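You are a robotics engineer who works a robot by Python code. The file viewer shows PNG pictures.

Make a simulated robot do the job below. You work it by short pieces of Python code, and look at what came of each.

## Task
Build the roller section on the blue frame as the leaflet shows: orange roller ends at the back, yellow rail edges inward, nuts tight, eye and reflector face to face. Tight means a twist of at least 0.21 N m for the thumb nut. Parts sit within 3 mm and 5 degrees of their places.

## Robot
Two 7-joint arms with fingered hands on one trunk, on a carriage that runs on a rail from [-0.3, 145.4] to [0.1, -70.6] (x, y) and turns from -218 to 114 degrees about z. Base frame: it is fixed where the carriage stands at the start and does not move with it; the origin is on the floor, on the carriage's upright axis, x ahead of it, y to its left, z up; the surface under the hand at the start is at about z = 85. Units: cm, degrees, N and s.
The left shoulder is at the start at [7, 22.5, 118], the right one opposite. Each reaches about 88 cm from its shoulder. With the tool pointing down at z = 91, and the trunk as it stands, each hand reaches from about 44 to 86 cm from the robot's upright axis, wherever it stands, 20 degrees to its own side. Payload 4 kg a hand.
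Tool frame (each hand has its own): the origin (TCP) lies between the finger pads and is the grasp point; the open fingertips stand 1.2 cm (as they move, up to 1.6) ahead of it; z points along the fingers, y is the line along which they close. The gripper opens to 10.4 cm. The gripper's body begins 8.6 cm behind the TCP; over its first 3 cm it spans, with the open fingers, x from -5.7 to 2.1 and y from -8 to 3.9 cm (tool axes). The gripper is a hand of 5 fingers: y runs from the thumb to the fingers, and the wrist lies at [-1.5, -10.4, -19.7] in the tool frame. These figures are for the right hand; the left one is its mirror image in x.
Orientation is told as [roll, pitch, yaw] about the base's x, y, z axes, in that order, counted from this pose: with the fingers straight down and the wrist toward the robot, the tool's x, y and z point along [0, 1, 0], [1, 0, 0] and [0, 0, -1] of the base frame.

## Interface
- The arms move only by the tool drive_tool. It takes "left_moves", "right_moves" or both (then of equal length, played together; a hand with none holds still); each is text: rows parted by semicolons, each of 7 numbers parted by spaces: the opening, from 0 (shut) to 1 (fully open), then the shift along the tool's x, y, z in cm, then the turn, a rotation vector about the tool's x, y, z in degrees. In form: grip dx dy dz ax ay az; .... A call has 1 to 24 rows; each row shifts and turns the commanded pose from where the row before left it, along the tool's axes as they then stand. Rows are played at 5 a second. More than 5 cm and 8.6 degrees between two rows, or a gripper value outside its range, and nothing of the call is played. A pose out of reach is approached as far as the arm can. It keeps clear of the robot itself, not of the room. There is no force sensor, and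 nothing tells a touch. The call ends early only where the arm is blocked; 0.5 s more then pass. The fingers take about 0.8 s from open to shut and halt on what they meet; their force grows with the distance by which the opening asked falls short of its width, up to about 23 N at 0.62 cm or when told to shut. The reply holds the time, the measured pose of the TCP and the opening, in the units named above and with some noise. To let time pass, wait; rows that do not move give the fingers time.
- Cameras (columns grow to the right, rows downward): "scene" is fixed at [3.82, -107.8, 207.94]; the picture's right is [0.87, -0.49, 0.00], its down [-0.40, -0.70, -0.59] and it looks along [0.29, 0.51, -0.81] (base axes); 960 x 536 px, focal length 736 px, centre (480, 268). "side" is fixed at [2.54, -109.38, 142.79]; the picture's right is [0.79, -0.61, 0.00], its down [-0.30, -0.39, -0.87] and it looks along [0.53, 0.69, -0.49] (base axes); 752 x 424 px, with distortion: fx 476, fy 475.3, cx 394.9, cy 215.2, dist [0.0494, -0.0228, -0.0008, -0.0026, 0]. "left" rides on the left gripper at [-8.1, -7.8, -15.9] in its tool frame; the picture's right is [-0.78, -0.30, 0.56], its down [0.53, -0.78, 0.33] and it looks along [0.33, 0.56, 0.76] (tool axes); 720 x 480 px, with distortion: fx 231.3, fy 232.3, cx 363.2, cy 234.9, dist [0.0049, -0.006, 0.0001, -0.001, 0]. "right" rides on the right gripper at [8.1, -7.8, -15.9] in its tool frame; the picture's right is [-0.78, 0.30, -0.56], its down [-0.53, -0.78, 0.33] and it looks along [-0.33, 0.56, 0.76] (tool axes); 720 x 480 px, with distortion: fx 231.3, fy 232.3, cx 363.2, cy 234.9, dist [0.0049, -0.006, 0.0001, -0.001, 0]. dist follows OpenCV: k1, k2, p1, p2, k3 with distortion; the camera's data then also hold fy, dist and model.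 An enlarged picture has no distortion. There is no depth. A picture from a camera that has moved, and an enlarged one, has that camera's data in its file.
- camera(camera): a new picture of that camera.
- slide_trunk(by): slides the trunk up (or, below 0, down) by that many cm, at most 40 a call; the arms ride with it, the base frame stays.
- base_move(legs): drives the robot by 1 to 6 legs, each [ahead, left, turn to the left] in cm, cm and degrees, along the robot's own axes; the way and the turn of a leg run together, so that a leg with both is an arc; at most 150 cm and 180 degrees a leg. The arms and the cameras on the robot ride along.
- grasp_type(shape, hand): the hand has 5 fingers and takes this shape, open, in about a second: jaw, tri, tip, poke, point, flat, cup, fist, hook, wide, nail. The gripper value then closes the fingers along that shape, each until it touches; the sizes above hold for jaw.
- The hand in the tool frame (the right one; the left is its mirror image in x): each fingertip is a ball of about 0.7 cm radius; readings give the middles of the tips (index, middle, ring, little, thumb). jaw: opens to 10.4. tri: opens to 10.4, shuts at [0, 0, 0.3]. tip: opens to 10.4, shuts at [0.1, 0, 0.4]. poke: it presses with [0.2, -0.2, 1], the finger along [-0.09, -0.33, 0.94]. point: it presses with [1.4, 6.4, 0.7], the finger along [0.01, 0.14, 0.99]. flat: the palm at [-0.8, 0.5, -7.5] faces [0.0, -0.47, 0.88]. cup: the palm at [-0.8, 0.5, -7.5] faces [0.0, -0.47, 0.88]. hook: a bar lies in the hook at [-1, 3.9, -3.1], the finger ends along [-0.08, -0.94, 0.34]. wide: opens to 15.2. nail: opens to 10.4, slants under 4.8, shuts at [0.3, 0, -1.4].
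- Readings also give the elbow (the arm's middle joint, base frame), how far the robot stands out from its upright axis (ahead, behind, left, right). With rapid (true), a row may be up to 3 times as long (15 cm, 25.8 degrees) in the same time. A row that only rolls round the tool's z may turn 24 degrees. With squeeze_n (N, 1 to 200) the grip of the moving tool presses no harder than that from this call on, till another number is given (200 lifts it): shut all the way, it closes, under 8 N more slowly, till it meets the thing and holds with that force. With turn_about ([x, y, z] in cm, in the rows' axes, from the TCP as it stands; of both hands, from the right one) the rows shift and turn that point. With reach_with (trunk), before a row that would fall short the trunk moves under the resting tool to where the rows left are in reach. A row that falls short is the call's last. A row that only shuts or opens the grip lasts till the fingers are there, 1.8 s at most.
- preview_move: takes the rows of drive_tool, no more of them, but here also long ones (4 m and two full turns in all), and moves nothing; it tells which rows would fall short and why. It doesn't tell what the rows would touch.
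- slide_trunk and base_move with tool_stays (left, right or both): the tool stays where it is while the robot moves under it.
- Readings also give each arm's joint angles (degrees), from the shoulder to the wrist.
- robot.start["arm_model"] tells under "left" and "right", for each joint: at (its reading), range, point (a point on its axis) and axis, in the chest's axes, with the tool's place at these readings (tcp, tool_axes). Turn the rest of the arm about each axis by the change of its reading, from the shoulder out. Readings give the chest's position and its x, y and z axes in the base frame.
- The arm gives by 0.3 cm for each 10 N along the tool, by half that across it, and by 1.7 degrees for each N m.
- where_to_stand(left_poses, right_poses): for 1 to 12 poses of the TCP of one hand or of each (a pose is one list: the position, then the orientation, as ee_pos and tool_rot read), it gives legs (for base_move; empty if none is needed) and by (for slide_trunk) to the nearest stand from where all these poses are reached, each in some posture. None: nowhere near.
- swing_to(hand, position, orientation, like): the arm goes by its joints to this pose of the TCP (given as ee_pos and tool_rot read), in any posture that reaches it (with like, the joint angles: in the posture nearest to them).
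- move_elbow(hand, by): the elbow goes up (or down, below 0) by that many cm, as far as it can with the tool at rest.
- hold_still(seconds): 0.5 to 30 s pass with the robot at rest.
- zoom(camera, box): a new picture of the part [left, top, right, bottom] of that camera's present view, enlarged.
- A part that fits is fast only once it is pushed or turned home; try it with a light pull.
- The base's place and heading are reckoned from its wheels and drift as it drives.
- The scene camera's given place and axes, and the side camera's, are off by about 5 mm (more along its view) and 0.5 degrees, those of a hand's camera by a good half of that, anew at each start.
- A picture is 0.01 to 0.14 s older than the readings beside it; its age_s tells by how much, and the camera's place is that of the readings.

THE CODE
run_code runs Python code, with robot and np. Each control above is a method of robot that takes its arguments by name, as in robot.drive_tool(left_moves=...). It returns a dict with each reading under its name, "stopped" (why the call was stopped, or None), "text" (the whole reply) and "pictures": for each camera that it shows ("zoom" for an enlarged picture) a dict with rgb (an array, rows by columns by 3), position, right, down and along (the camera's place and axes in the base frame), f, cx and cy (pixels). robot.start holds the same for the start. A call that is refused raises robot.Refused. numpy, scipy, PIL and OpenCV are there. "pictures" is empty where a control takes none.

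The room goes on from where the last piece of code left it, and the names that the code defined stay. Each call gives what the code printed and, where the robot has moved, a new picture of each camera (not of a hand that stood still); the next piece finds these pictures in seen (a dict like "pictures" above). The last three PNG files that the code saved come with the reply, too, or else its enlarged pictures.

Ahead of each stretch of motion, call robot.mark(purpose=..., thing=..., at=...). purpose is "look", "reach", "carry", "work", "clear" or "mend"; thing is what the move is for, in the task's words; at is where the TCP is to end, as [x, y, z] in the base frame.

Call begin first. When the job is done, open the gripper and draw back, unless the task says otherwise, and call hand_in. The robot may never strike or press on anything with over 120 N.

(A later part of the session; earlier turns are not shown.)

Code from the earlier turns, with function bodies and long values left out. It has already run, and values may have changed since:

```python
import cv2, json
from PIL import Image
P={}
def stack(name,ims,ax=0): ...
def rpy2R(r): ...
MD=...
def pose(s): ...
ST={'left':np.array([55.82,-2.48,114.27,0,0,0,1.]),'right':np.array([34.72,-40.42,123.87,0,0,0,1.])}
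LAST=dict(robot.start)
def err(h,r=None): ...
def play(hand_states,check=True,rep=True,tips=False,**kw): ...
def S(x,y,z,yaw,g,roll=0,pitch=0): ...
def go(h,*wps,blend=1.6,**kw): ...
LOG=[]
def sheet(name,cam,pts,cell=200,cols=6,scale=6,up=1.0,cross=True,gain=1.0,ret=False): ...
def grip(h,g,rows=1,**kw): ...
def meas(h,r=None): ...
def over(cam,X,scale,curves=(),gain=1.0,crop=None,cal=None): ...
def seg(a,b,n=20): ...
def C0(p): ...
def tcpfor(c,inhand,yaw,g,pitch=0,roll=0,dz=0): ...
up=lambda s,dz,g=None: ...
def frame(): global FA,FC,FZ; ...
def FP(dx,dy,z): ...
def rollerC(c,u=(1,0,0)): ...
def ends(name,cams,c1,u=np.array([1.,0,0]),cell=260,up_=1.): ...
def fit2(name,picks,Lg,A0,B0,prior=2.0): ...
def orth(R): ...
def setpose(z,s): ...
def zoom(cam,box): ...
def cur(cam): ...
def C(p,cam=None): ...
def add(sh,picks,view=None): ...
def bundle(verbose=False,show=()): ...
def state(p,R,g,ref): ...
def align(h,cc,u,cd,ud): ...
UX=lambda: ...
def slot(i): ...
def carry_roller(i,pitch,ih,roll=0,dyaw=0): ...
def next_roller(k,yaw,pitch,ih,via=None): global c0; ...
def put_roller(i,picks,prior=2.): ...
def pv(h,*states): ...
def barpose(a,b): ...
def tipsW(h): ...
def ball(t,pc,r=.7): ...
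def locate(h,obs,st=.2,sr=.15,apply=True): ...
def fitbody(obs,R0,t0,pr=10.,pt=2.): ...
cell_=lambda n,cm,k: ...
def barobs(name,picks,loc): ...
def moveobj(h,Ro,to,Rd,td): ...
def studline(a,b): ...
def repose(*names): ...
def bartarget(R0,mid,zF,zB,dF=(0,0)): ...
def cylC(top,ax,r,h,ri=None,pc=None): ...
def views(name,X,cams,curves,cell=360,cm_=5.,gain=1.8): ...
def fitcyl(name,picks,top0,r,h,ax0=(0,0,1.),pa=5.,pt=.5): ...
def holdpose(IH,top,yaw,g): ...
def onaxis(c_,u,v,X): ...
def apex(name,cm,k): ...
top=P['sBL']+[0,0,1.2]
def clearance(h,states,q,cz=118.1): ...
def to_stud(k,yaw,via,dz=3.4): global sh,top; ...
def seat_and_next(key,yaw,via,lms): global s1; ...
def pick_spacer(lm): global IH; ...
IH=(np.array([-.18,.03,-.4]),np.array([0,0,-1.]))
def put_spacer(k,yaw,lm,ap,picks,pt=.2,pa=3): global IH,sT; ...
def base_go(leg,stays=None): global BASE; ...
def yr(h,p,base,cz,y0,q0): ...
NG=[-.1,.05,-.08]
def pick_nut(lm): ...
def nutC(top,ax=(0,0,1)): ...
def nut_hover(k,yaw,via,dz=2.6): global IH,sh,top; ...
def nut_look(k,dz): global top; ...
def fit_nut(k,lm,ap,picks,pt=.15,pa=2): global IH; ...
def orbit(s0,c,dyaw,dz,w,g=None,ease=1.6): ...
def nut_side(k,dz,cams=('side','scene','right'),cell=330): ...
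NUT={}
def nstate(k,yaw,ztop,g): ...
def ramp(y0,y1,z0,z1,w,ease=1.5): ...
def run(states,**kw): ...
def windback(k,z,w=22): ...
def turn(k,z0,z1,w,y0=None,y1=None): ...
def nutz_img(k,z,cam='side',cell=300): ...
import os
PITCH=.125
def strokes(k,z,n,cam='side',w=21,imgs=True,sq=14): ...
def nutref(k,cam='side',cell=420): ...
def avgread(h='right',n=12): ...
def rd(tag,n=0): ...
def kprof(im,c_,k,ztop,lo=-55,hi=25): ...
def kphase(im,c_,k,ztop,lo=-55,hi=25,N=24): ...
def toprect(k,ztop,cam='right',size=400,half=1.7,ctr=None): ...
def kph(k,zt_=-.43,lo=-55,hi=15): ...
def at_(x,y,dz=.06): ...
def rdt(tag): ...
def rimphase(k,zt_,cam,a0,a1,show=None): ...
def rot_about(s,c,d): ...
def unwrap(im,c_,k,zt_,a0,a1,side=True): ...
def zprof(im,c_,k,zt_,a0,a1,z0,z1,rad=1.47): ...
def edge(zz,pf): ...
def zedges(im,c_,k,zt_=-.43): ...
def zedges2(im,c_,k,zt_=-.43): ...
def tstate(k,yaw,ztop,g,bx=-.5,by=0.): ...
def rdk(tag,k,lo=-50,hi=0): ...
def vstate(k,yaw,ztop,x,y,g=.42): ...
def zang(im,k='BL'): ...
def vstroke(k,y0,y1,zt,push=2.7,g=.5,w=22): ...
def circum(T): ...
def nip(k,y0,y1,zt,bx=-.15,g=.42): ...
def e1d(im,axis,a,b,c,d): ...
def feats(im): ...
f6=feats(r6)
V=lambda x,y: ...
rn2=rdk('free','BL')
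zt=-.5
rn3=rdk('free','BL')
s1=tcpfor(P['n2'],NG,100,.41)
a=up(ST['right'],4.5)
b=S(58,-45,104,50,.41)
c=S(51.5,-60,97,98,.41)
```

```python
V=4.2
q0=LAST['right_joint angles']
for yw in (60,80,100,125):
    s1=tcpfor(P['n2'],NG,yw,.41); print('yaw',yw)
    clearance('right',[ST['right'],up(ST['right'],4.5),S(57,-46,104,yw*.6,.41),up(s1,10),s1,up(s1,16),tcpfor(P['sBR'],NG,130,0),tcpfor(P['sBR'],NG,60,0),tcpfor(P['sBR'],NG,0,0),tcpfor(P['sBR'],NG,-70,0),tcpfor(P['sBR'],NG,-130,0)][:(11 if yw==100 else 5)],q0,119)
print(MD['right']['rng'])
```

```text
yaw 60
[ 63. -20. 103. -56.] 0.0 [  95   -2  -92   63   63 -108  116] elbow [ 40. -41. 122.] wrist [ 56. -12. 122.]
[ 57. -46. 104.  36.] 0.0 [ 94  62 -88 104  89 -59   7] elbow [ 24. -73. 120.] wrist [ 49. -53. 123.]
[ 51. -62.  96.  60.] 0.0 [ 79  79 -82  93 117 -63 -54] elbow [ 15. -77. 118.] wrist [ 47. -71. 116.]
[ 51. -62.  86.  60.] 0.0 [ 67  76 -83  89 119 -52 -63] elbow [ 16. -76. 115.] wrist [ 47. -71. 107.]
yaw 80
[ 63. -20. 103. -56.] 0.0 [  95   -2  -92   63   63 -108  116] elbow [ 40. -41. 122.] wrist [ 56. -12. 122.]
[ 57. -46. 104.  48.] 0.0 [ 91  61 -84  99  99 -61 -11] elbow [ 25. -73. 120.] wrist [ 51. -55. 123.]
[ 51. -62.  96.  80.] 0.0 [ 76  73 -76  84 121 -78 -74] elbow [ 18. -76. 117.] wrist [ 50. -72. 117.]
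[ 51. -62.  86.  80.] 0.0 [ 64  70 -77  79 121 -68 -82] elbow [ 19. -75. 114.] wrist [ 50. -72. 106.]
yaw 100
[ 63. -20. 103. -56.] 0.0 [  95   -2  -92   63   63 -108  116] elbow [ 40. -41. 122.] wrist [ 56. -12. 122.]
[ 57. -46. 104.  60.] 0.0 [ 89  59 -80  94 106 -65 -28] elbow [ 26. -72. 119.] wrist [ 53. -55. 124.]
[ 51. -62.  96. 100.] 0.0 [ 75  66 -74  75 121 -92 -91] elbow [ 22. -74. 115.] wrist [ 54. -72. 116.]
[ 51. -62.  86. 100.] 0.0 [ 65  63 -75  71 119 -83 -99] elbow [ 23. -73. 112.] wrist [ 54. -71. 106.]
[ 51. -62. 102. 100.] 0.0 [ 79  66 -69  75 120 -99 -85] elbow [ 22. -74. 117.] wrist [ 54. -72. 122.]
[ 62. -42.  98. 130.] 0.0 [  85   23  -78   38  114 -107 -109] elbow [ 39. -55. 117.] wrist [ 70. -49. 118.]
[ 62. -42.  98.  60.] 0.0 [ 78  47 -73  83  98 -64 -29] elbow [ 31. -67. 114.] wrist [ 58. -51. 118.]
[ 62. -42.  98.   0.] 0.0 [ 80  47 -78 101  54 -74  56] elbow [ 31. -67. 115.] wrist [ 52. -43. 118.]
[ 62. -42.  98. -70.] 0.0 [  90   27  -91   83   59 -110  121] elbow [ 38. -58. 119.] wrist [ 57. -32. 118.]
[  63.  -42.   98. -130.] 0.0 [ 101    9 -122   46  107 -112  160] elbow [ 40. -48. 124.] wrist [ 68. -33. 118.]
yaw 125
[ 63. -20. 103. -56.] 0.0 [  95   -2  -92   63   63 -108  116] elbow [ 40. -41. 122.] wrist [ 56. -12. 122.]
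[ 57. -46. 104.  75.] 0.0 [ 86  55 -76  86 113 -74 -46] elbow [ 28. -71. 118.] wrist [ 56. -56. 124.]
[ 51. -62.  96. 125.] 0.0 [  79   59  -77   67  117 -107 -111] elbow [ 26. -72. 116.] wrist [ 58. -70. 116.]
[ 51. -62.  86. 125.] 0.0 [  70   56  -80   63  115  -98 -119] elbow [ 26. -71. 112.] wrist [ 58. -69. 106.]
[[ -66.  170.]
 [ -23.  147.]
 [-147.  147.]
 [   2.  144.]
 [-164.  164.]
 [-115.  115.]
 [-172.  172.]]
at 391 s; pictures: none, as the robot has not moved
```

```python
s1=tcpfor(P['n2'],NG,100,.41)
robot.mark(purpose='reach',thing='thumb nut',at=list(s1[:3]))
s=ST['right'].copy()
go('right',(up(s,2.2),1.5),(S(61.5,-24,103.5,-42,.41),3),S(55,-48,103.5,50,.41),S(51.2,-60.5,96,96,.41),(up(s1,4.2),3),(up(s1,2.6),1.2),tips=True)
sheet('v','right',['n2','n1','pF','pB','sFR','sBR','boltFR','sFL'],cols=8,cell=170,up=.6)
```

```text
right [50.87, -61.78, 88.69] [-0.4, -0.1, 100.4] err [ 0.33 -0.12 -0.33] [ 0.2 -0.4  0.4] gap 4.32 q [ 74  65 -85  73 124 -83 -99] t 396.9 cz 118.87
   tips [[0.91, 2.92, 0.39], [-0.89, 2.92, 0.49], [-2.46, -0.69, -5.53], [-3.59, -0.89, -6.16], [-0.02, -2.97, 0.32]]
at 397 s; pictures: scene, right, side, v.png
```

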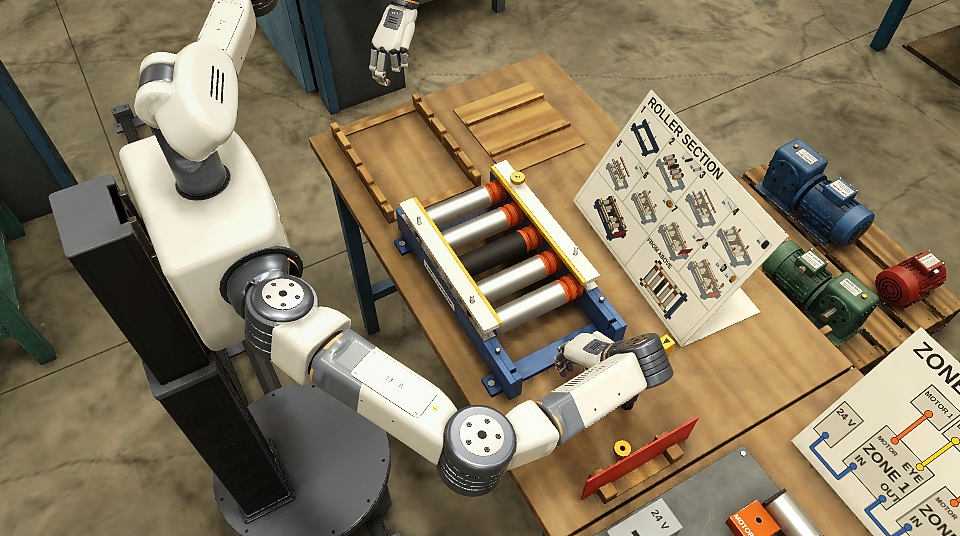

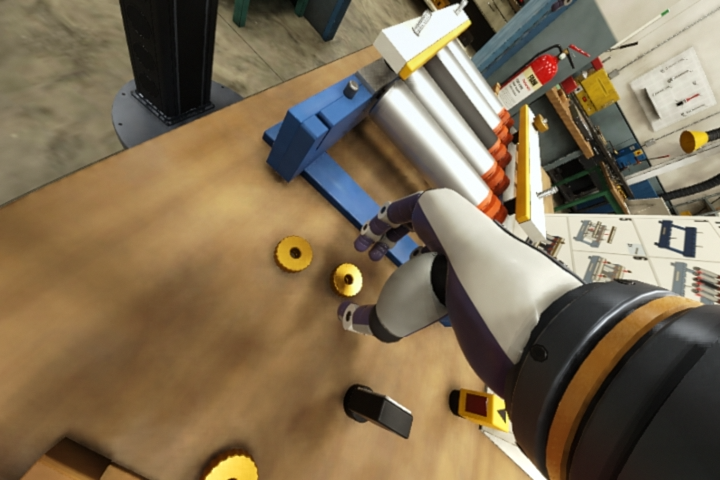

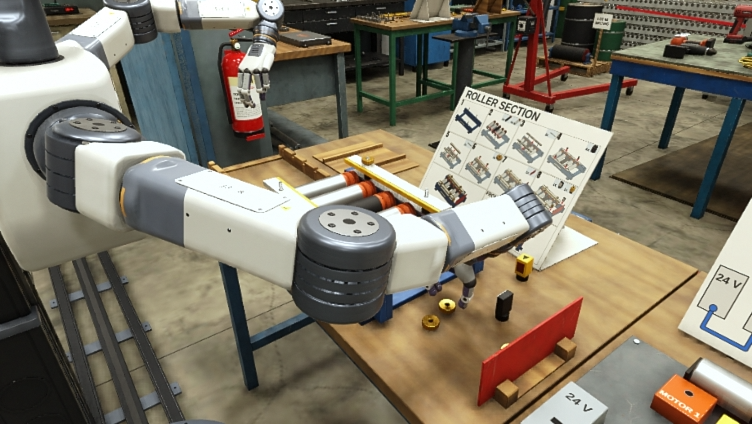

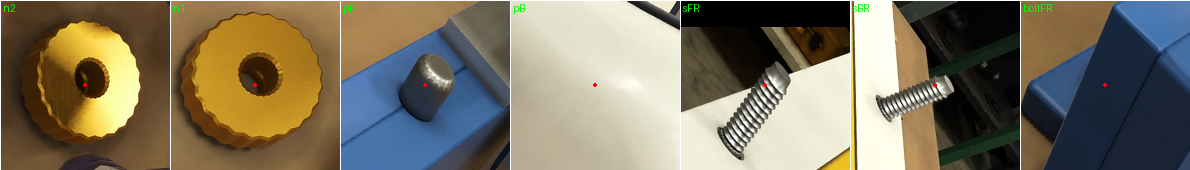

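```python
sheet('v','right',['n2','n1','pF','sFR','sBR'],cols=5,cell=240,up=1.0)
```

```text
at 397 s; pictures: v.png
```

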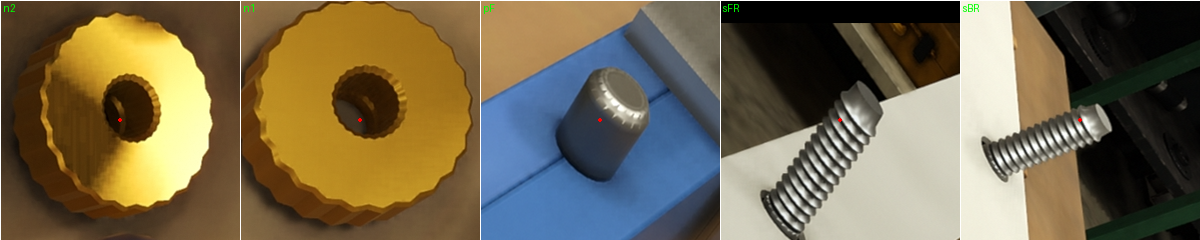

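```python
x=locate('right',[('v',dict(n2=(132,107),n1=(369,103),pF=(622,91),sFR=(869,92),sBR=(1105,117)))],st=.3,sr=.3)
print(err('right'))
go('right',(up(s1,1.5),1),(up(s1,.1),.9),rep=False); print(err('right'))
sheet('v','right',['n2','n1','pF','sFR','sBR'],cols=5,cell=240,up=1.0)
```

```text
locate right [ 0.07 -0.06 -0.39 -0.11 -0.29  0.35] res [-1.  2.  0. -0. -0.  1.  1.  0. -0. -2.]
(array([ 0.255, -0.062,  0.055]), array([ 0.277, -0.086,  0.051]))
(array([ 0.077, -0.075,  0.119]), array([0.474, 0.187, 0.4  ]))
at 398 s; pictures: scene, right, side, v.png
```

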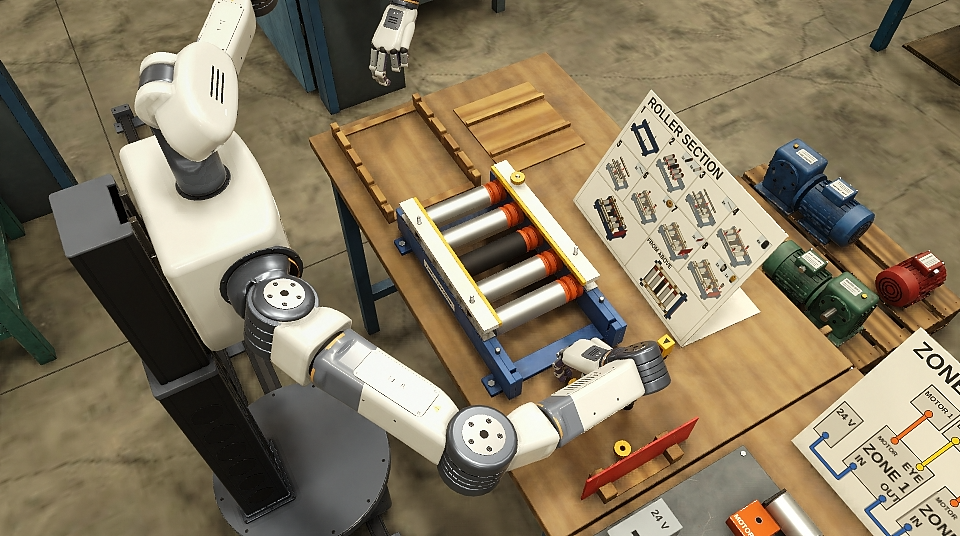

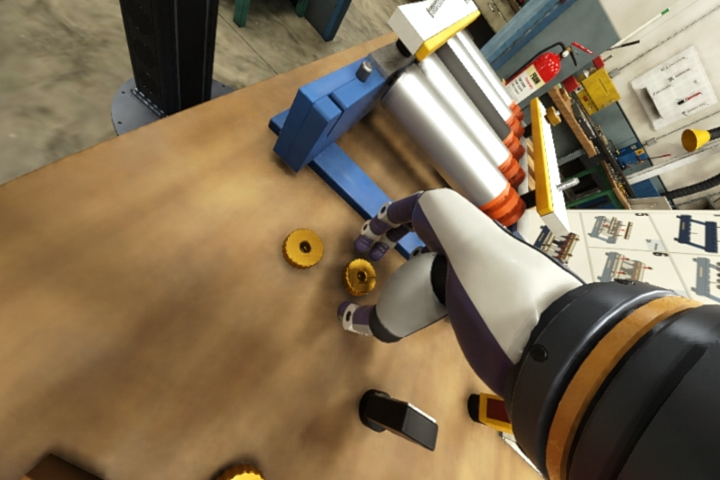

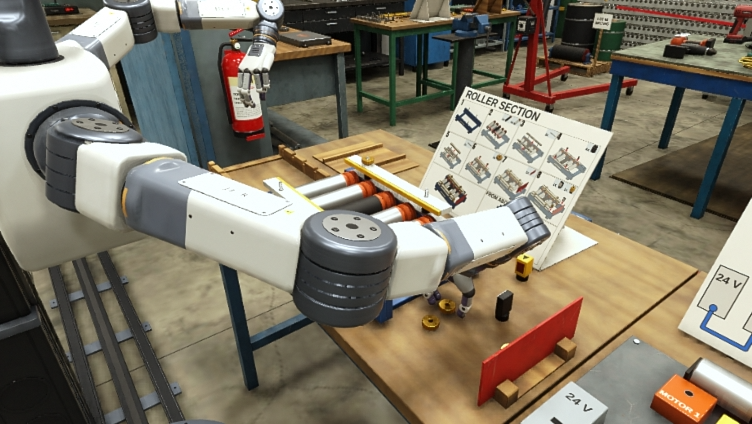

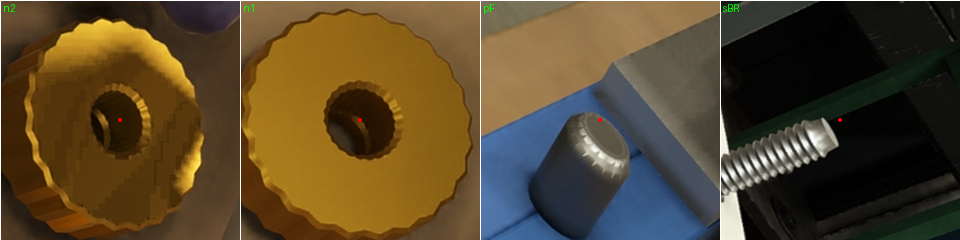

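```python
x=locate('right',[('v',dict(n2=(121,121),n1=(364,120),pF=(604,137),sBR=(830,133)))],st=.2,sr=.3)
play({'right':[s1.copy(),up(s1,0,0)]},check=False,squeeze_n=14,tips=True)
T=np.array(LAST['right_fingertips'])[[0,1,4]]; print(circum(T))
assert 1.8<circum(T)[1]<2.2
def nut_look(k,dz):
    global top
    top=P['s'+k]+[0,0,dz]
    views('g',top-[0,0,1.2],['right','side','scene'],nutC(top)+[[P['s'+k]]],cell=480,cm_=5.6,gain=1.1)
    sheet('v','right',[n for n in['sFL','sBL','sBR','sFR','pF','pB','boltFL','boltFR','n1'] if n!='s'+k],cols=7,cell=200,up=.9)
NUT['BR']=dict(hi=120,lo=-110,ohi=[0,0,0],olo=[0,0,0])
nut_hover('BR',120,[(S(52,-60.5,96,103,0),3.5),S(57,-52,103,112,0)])
```

```text
locate right [-0.07 -0.07  0.15  0.14 -0.09  0.29] res [-1.  0.  0.  1.  1. -0. -0. -1.]
right [50.64, -61.67, 86.45] [0.1, -0.4, 99.8] err [ 0.1  -0.01  0.03] [ 0.4  0.2 -0.2] gap 2.34 q [  72   64  -85   71  124  -81 -100] t 399.5 cz 118.87
   tips [[0.91, 1.72, 0.37], [-0.91, 1.88, 0.44], [-2.46, -0.64, -5.67], [-3.57, -0.74, -6.21], [0.08, -2.1, 0.35]]
(array([-0.162, -0.047]), np.float64(2.0670960548953543))
right [62.46, -41.81, 101.16] [0.2, 0.0, 119.8] err [0.1  0.09 0.09] [-0.1  0.2 -0.2] gap 2.21 q [  88   28  -81   46  120 -101  -97] t 402.7 cz 119.19
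   tips [[0.95, 1.69, 0.44], [-0.91, 1.88, 0.44], [-2.54, -0.47, -6.56], [-3.67, -0.5, -7.11], [-0.01, -1.94, 0.33]]
at 403 s; pictures: scene, right, side, g.png, v.png
```

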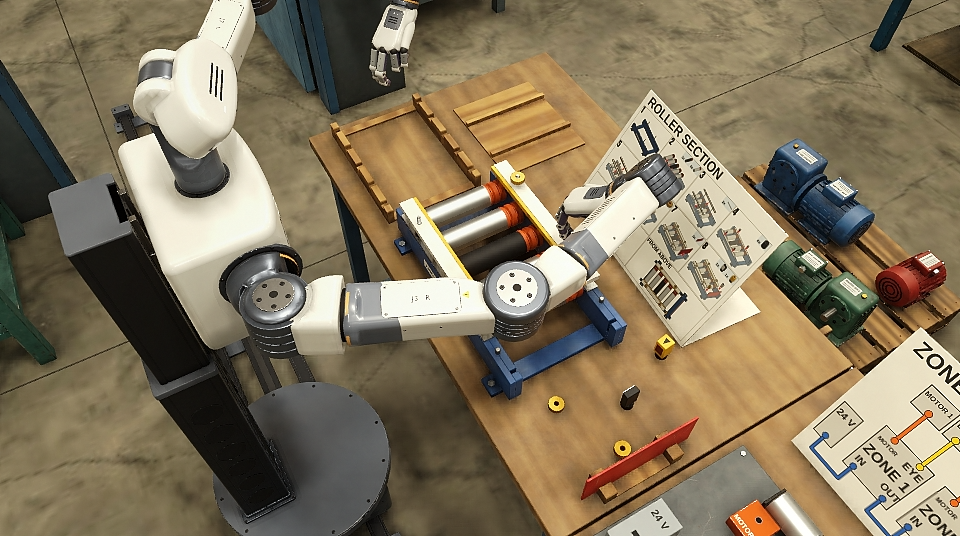

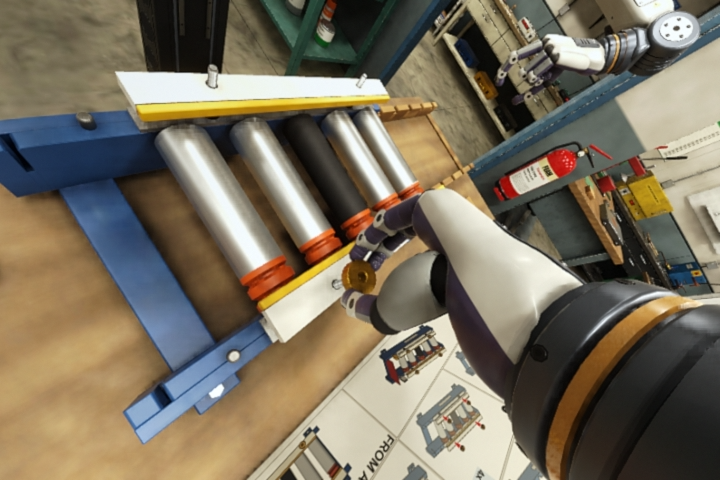

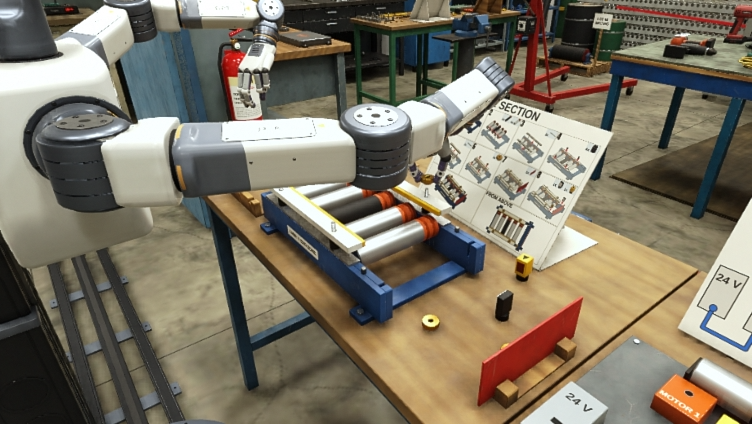

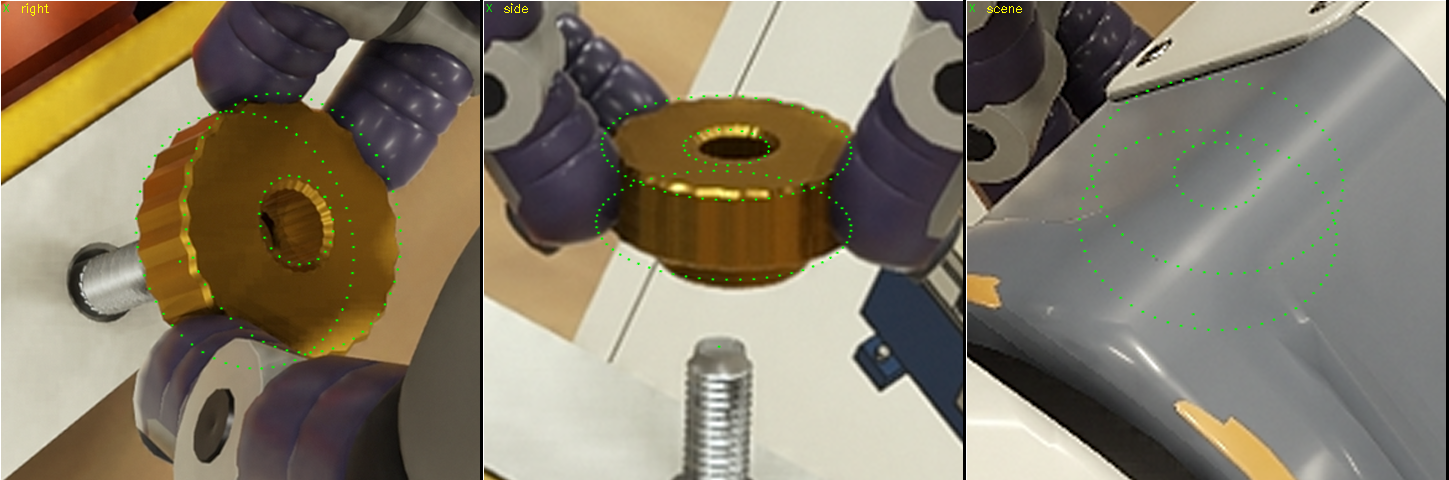

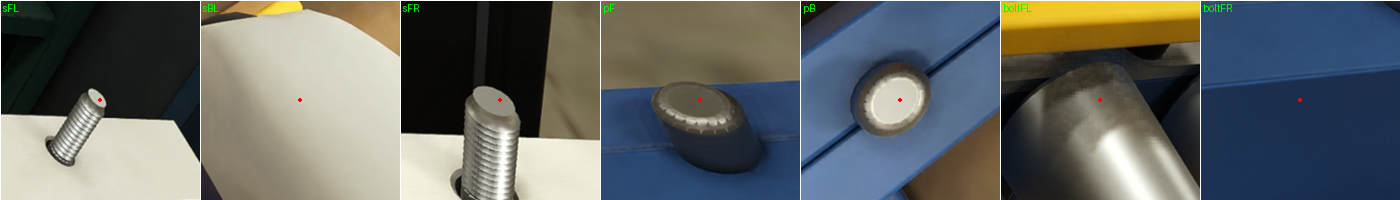

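```python
print(apex('g','right','BR'))
fit_nut('BR',dict(sFL=(97,98),sFR=(494,101),pF=(693,101),pB=(894,101)),(80,289),[('right','c',297,224),('right','t',398,240),('right','t',189,218),('right','b',138,235),('side','c',733,143),('side','t',735,193),('side','t',735,98)])
print(err('right'))
```

```text
[ 86.638 294.978]
locate right [ 0.07  0.06  0.01 -0.06  0.11 -0.04] res [-1.  1. -1. -2.  1. -0.  1. -1.  0.  4.]
cyl [ 0.05 -0.   -0.03 -2.58  1.82] sd [0.02 0.03 0.04 1.23 1.33] res [ 0.   -0.   -0.01 -0.01  0.01 -0.02  0.02  0.02  0.01]
[0.122 0.056 2.585] [ 0.075 -0.008  1.187]
(array([-0.141,  0.022, -0.051]), array([-0.05 ,  0.023, -0.998]))
(array([0.028, 0.026, 0.077]), array([-0.04,  0.06, -0.16]))
at 403 s; pictures: none, as the robot has not moved
```

```python
k='BR'
ax=np.array([0,0,-1.])+.7*(IH[1]-[0,0,-1.]); IH=(IH[0],ax/np.linalg.norm(ax))
sT=holdpose(IH,P['s'+k],120,0); print(sT)
robot.mark(purpose='carry',thing='thumb nut',at=list(up(sT,.08)[:3]))
go('right',(up(sT,1.8),.6),(up(sT,.9),.45),(up(sT,.08),.45),tips=True)
nut_side(k,.1,cams=('side','right'),cell=400)
```

```text
[ 62.311 -41.89   98.492  -2.004  -0.928 120.016   0.   ]
right [62.34, -41.91, 98.61] [-1.9, -1.4, 120.0] err [ 0.03 -0.02  0.04] [ 0.4  0.3 -0. ] gap 2.15 q [ 85  29 -80  48 120 -98 -99] t 404.5 cz 119.19
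   tips [[0.95, 1.69, 0.44], [-0.96, 1.9, 0.36], [-2.54, -0.47, -6.56], [-3.67, -0.5, -7.11], [0.04, -1.89, 0.37]]
at 405 s; pictures: scene, right, side, g.png
```

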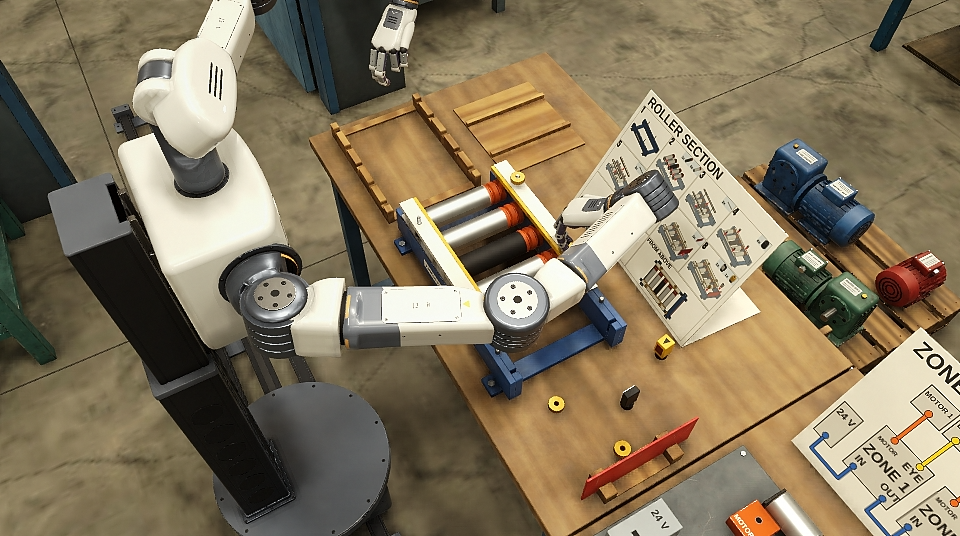

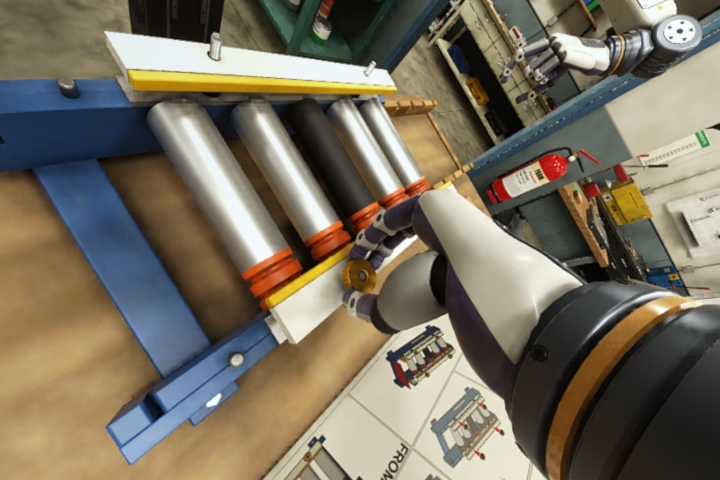

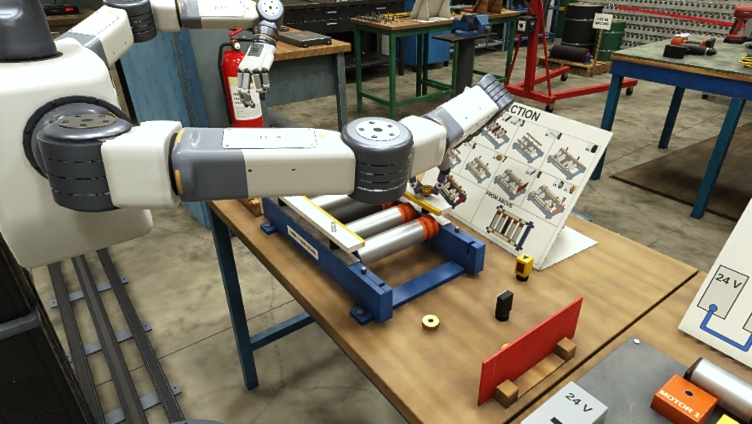

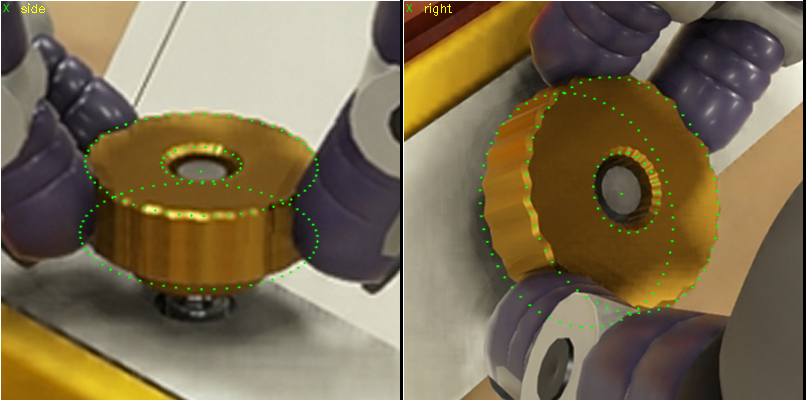

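```python
robot.mark(purpose='work',thing='thumb nut',at=list(ST['right'][:3]))
st=orbit(ST['right'],P['s'+k],-230,-.1,21)
try: play({'right':st},tips=True,squeeze_n=14)
except robot.Refused as ex: print('refused',ex); play({'right':st},tips=True,squeeze_n=14,rapid=True)
print(np.array(LAST['chest axes'])[2,:2]*1e3, LAST['right joints allow a turn about the tool\'s z of'])
nut_side(k,.03,cams=('side','scene','right'),cell=400)
```

```text
right [62.73, -41.92, 98.53] [-2.1, -1.1, -110.4] err [ 0.17 -0.09  0.06] [-0.1  0.1 -0.4] gap 2.05 q [ 101   13 -116   57   94 -111  147] t 407.6 cz 119.11
   tips [[0.85, 1.56, 0.41], [-0.86, 1.72, 0.37], [-2.54, -0.47, -6.56], [-3.67, -0.5, -7.11], [-0.14, -2.02, 0.24]]
[-0.5  0.4] [40.0, -250.0]
at 408 s; pictures: scene, right, side, g.png
```

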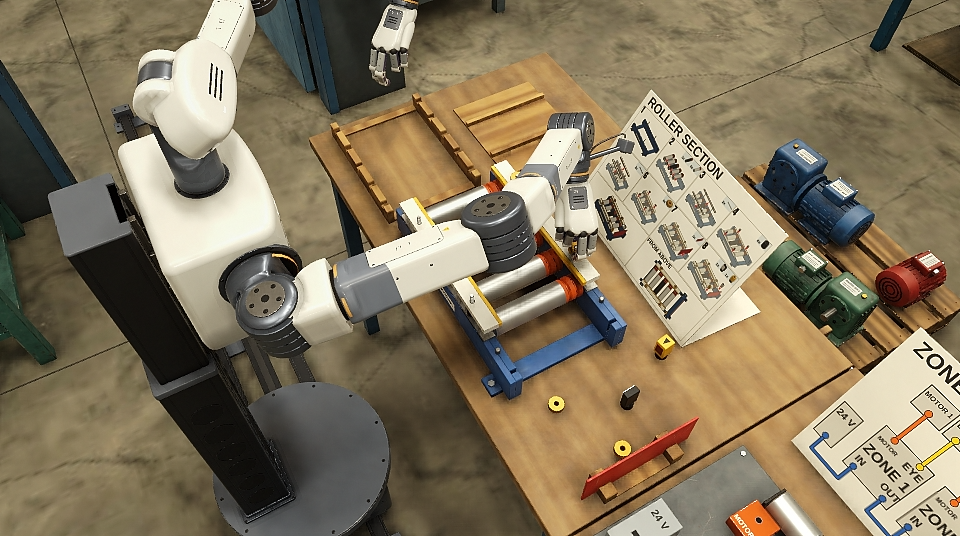

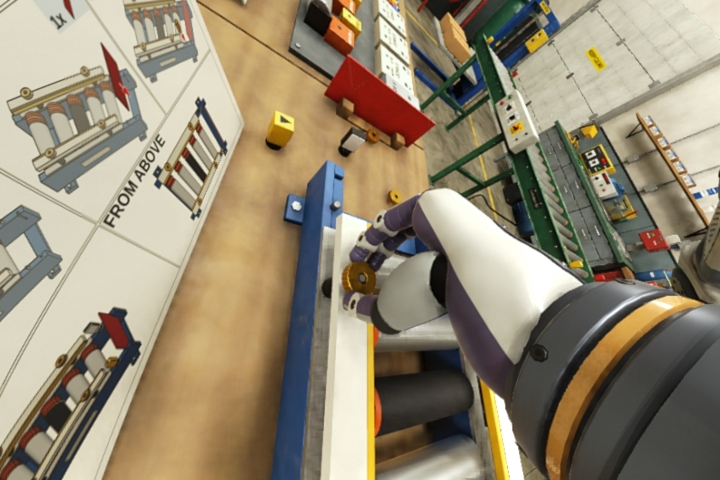

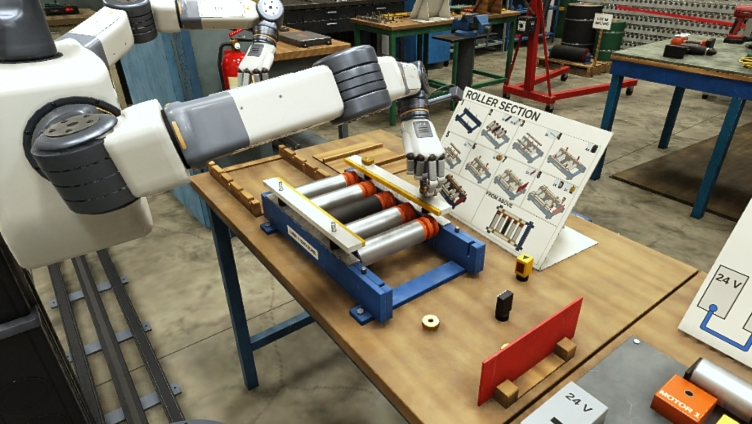

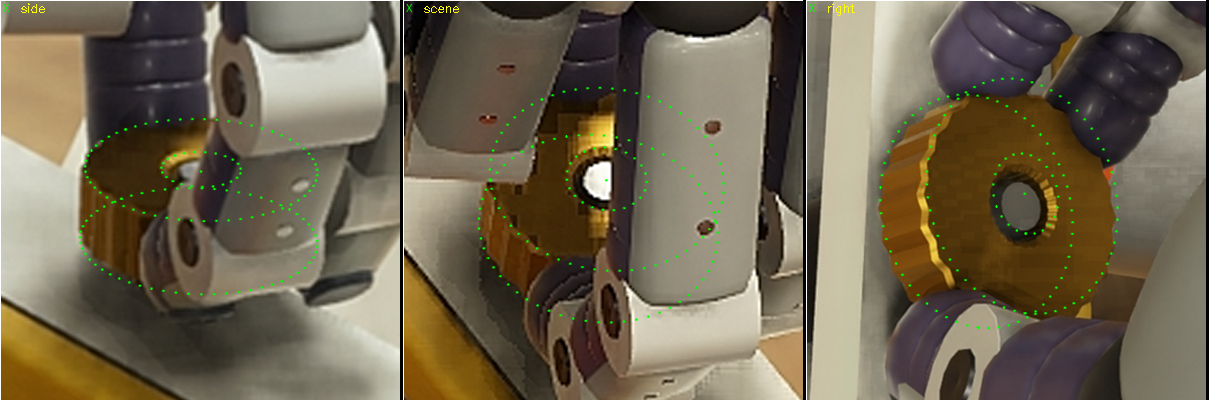

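```python
NUT['BR'].update(olo=[-.05,.15,0])
def nutz_img(k,z,cam='side',cell=300):
    views('g',P['s'+k]-[0,0,.5],[cam],nutC(P['s'+k]+[0,0,z])[:2]+[[P['s'+k]]],cell=cell,cm_=4,gain=1.1); im=np.array(Image.open('g.png'))[:cell,:cell].copy()
    cv2.putText(im,'z=%.2f'%z,(120,14),0,.45,(255,255,255)); return im
def strokes(k,z,n,cams=('side','right'),w=21,sq=14):
    ims=[]; nn=NUT[k]; dz=PITCH*(nn['hi']-nn['lo'])/360
    for j in range(n):
        a=windback(k,z+.02,23.5); b=turn(k,z+.02,z+.02-dz,w)
        if len(a)+len(b)<=24: run(a+b,rep=False,squeeze_n=sq)
        else: run(a+b[:1],rep=False,squeeze_n=sq); e0=err('right')[0]; T0=np.array(LAST['right_fingertips'])[[0,1,4]]; print('  hi: err',e0.round(2),'circ',circum(T0)[0].round(2),round(circum(T0)[1],2),'tilt',np.array(LAST['chest axes'])[2,:2]*1e3); run(b[1:],rep=False,squeeze_n=sq)
        z-=dz; e1,e2=err('right'); T=np.array(LAST['right_fingertips'])[[0,1,4]]
        print('z %.2f'%z,'err',e1.round(2),'tips',T.round(2).tolist(),'circ',circum(T)[0].round(2),round(circum(T)[1],2),'tilt',np.array(LAST['chest axes'])[2,:2]*1e3,'t',LAST['time'])
        ims.append(np.vstack([nutz_img(k,z,c,cell=260) for c in cams]))
        if abs(T[2,0])>.6 or circum(T)[1]>2.3: print('thumb off'); break
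    stack('o1',ims,1); os.remove('g.png')
    return z
z=strokes('BR',.03,2)
```

```text
hi: err [0.13 0.   0.  ] circ [-0.14  0.13] 2.0 tilt [-0.2  0. ]
z -0.05 err [ 0.25 -0.11  0.01] tips [[0.8, 1.68, 0.35], [-0.94, 1.86, 0.38], [-0.13, -1.93, 0.27]] circ [-0.25  0.03] 1.96 tilt [0.1 0.5] t 416.4
  hi: err [ 0.2  -0.01  0.03] circ [-0.24  0.11] 2.01 tilt [-0.1  0.1]
z -0.13 err [ 0.14 -0.11  0.06] tips [[0.79, 1.65, 0.41], [-0.97, 1.94, 0.46], [-0.16, -1.85, 0.25]] circ [-0.37  0.09] 1.95 tilt [0.  0.1] t 425.3
at 425 s; pictures: scene, side, o1.png
```

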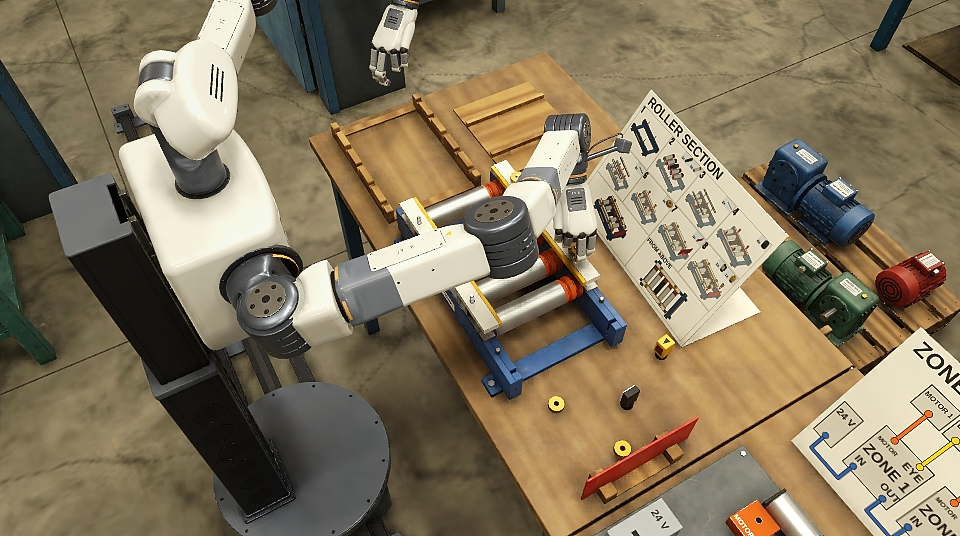

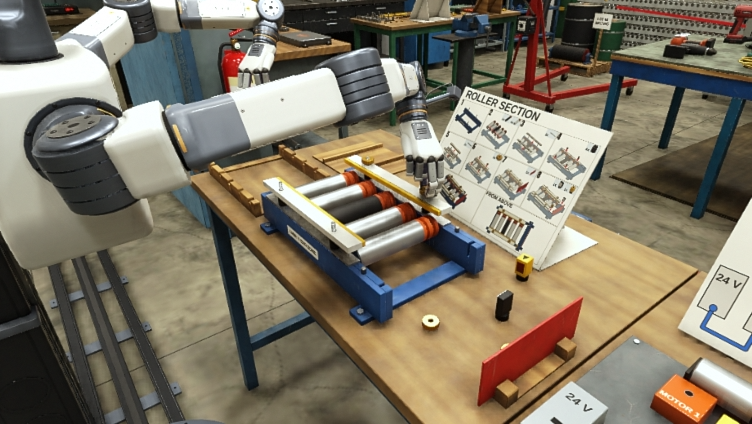

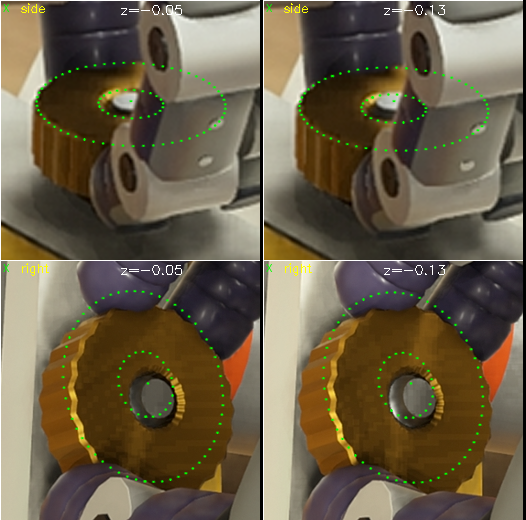

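```python
NUT['BR'].update(olo=[-.16,.19,0],ohi=[-.02,.06,0])
z=strokes('BR',z,3)
```

```text
hi: err [ 0.11 -0.02 -0.1 ] circ [-0.2   0.06] 2.03 tilt [-0.2  0.2]
z -0.21 err [ 0.26 -0.08  0.03] tips [[0.87, 1.63, 0.35], [-0.89, 1.79, 0.39], [-0.06, -2.0, 0.17]] circ [-0.17 -0.04] 1.97 tilt [-0.2 -0.1] t 434.1
  hi: err [ 0.05  0.01 -0.09] circ [-0.16  0.15] 1.97 tilt [0. 0.]
z -0.29 err [0.28 0.01 0.02] tips [[0.91, 1.71, 0.27], [-0.86, 1.89, 0.33], [0.06, -2.06, 0.22]] circ [-0.16 -0.03] 2.04 tilt [ 0.4 -0.2] t 442.9
  hi: err [0.19 0.09 0.08] circ [0.08 0.02] 2.02 tilt [-0.1  0.2]
z -0.37 err [ 0.28 -0.13 -0.08] tips [[0.93, 1.74, 0.4], [-0.84, 1.82, 0.37], [-0.1, -1.97, 0.35]] circ [-0.04  0.01] 1.98 tilt [-0.5  0.1] t 451.5
at 452 s; pictures: scene, right, side, o1.png
```

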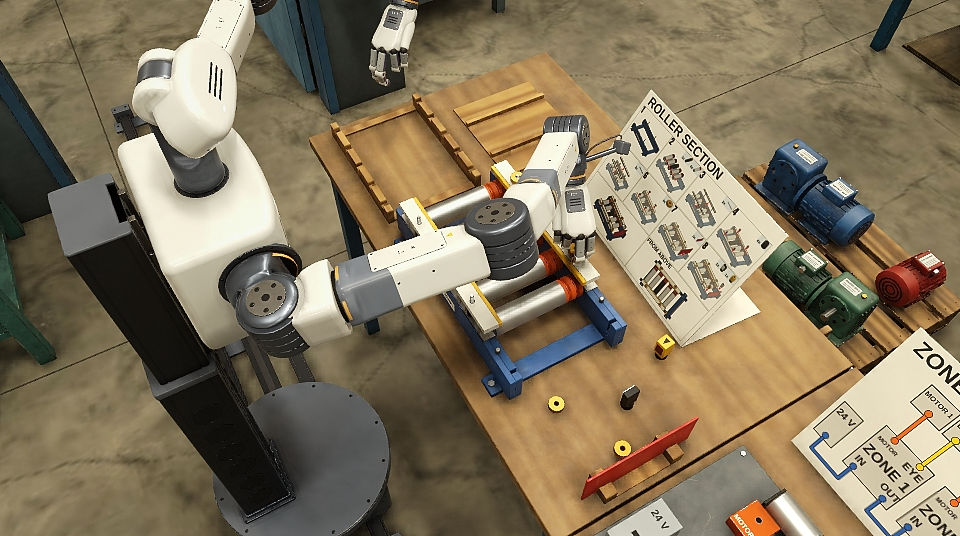

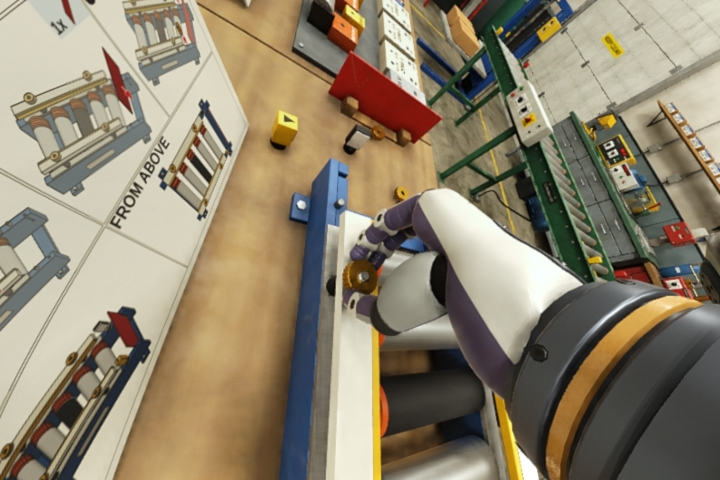

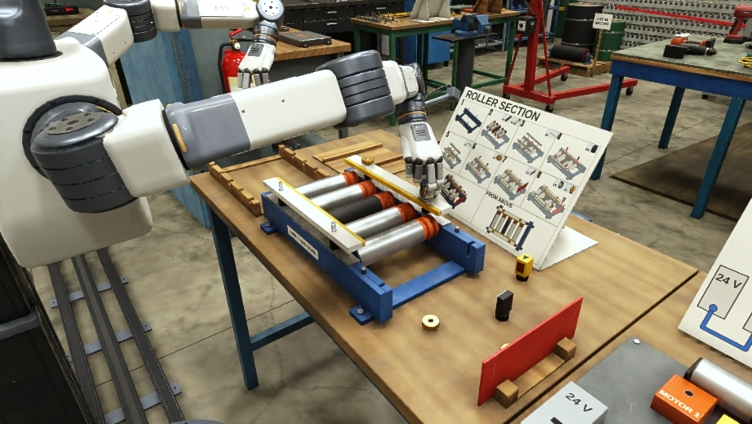

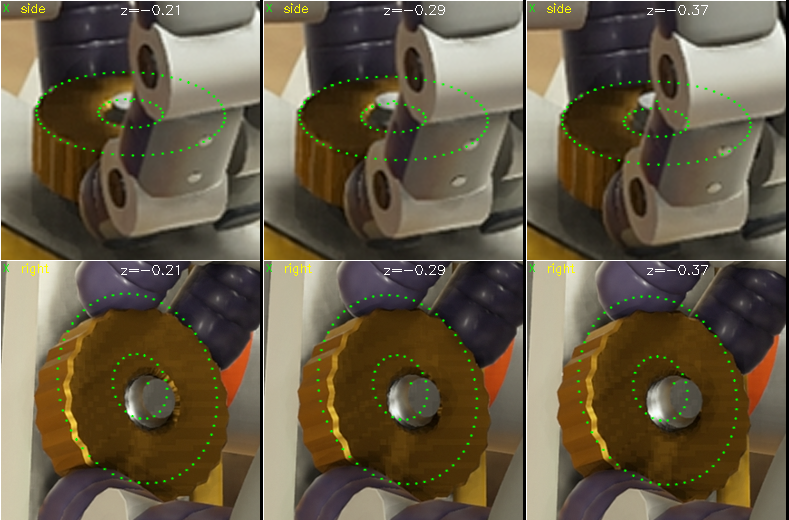

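```python
def rdk(tag,k,lo=-45,hi=10,zt_=-.43):
    e1,e2=err('right'); R=rpy2R(ST['right'][3:6]); p,im,q=kph(k,zt_,lo=lo,hi=hi); T=np.array(LAST['right_fingertips'])[[0,1,4]]; cc,Rr=circum(T)
    print(tag,'yaw %.0f'%ST['right'][5],'disp',(R.T@e1).round(2),'tips',T.round(2).tolist(),'circ',cc.round(2),round(Rr,2),'tilt',np.array(LAST['chest axes'])[2,:2]*1e3,'phase',p); return im
a=windback(k,z+.02,23.5); b=turn(k,z+.02,-.43,21,120,-37.5)
run(a+b[:1],rep=False,squeeze_n=14); ims=[rdk('hi',k)]
run(b[1:],rep=False,squeeze_n=14); ims.append(rdk('end',k))
stack('o1',ims,1); nut_side(k,-.43,cams=('side','right'),cell=400)
```

```text
hi yaw 120 disp [-0.17  0.05  0.07] tips [[0.93, 1.74, 0.4], [-0.84, 1.82, 0.37], [0.01, -2.02, 0.28]] circ [-0.04 -0.02] 2.0 tilt [0.  0.2] phase -4.64
end yaw -38 disp [0.55 0.17 0.06] tips [[0.85, 1.25, 0.29], [-0.65, 2.01, 0.56], [0.41, -1.58, 0.24]] circ [-0.7   0.04] 1.97 tilt [1.5 1.4] phase -3.47
at 460 s; pictures: scene, right, side, o1.png, g.png
```

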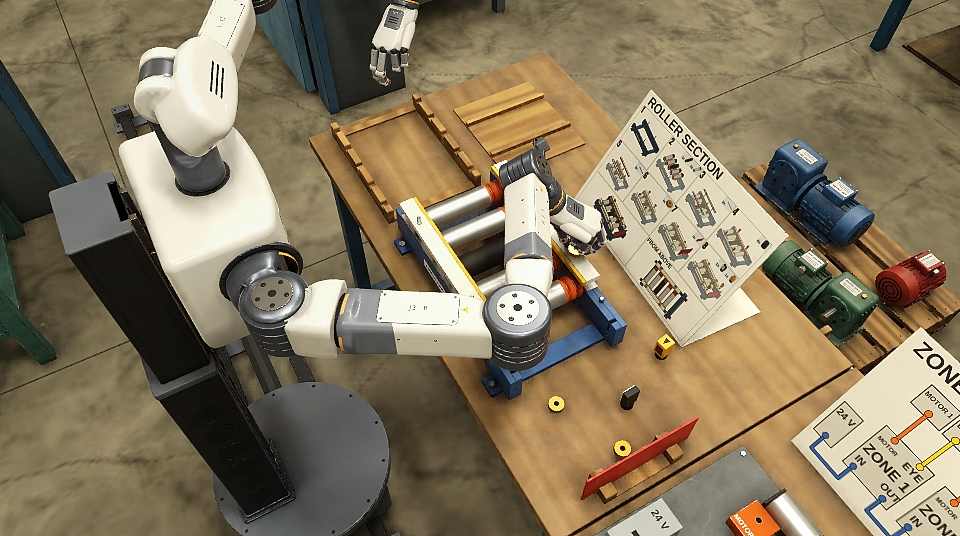

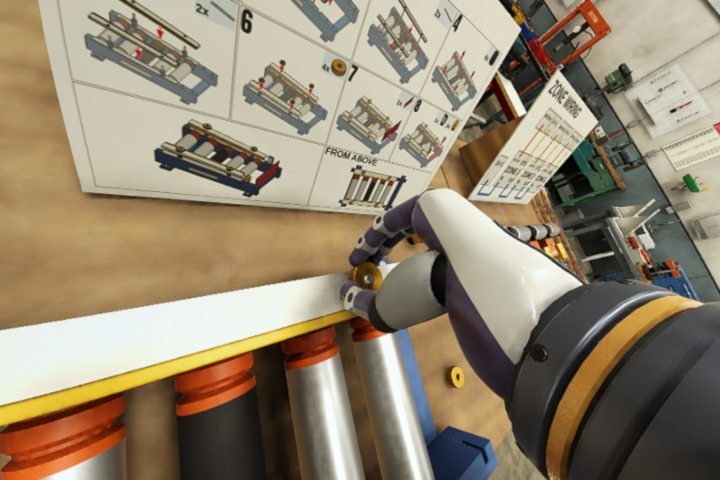

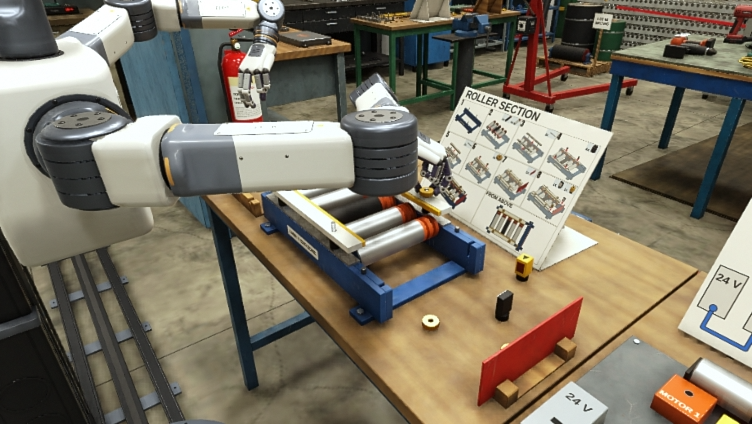

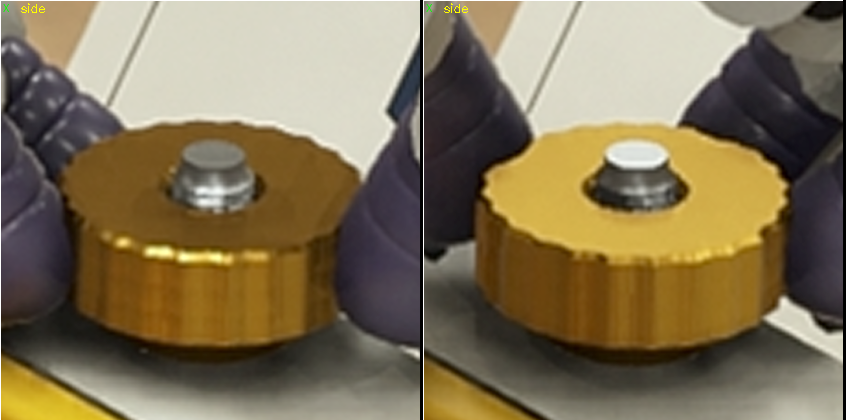

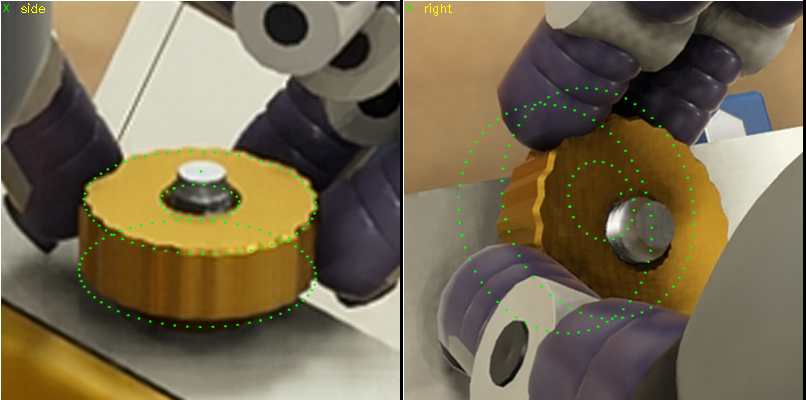

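```python
zt=-.42
robot.mark(purpose='work',thing='thumb nut',at=list(tstate(k,-45,zt,0,-.15)[:3]))
s=ST['right'].copy(); s[6]=.42
run([s]+[tstate(k,y,zt,.42,-.1) for y,_ in ramp(-37.5,-17,0,0,20)],rep=False); ims=[rdk('open',k)]
run([tstate(k,-17,zt,0,-.1)]+[tstate(k,y,zt,0,-.1) for y,_ in ramp(-17,-44,0,0,6)],rep=False,squeeze_n=200); ims.append(rdk('loaded',k))
stack('o1',ims,1)
```

```text
open yaw -17 disp [0.05 0.15 0.06] tips [[0.92, 2.93, 0.27], [-0.89, 2.88, 0.41], [0.04, -3.03, 0.24]] circ [0.1  0.01] 3.04 tilt [0.  0.1] phase -2.79
loaded yaw -44 disp [0.22 0.18 0.08] tips [[0.93, 1.53, 0.44], [-1.01, 1.83, 0.36], [-0.37, -1.97, 0.23]] circ [-0.3 -0. ] 1.97 tilt [0.1 0.3] phase 3.74
at 464 s; pictures: scene, right, side, o1.png
```

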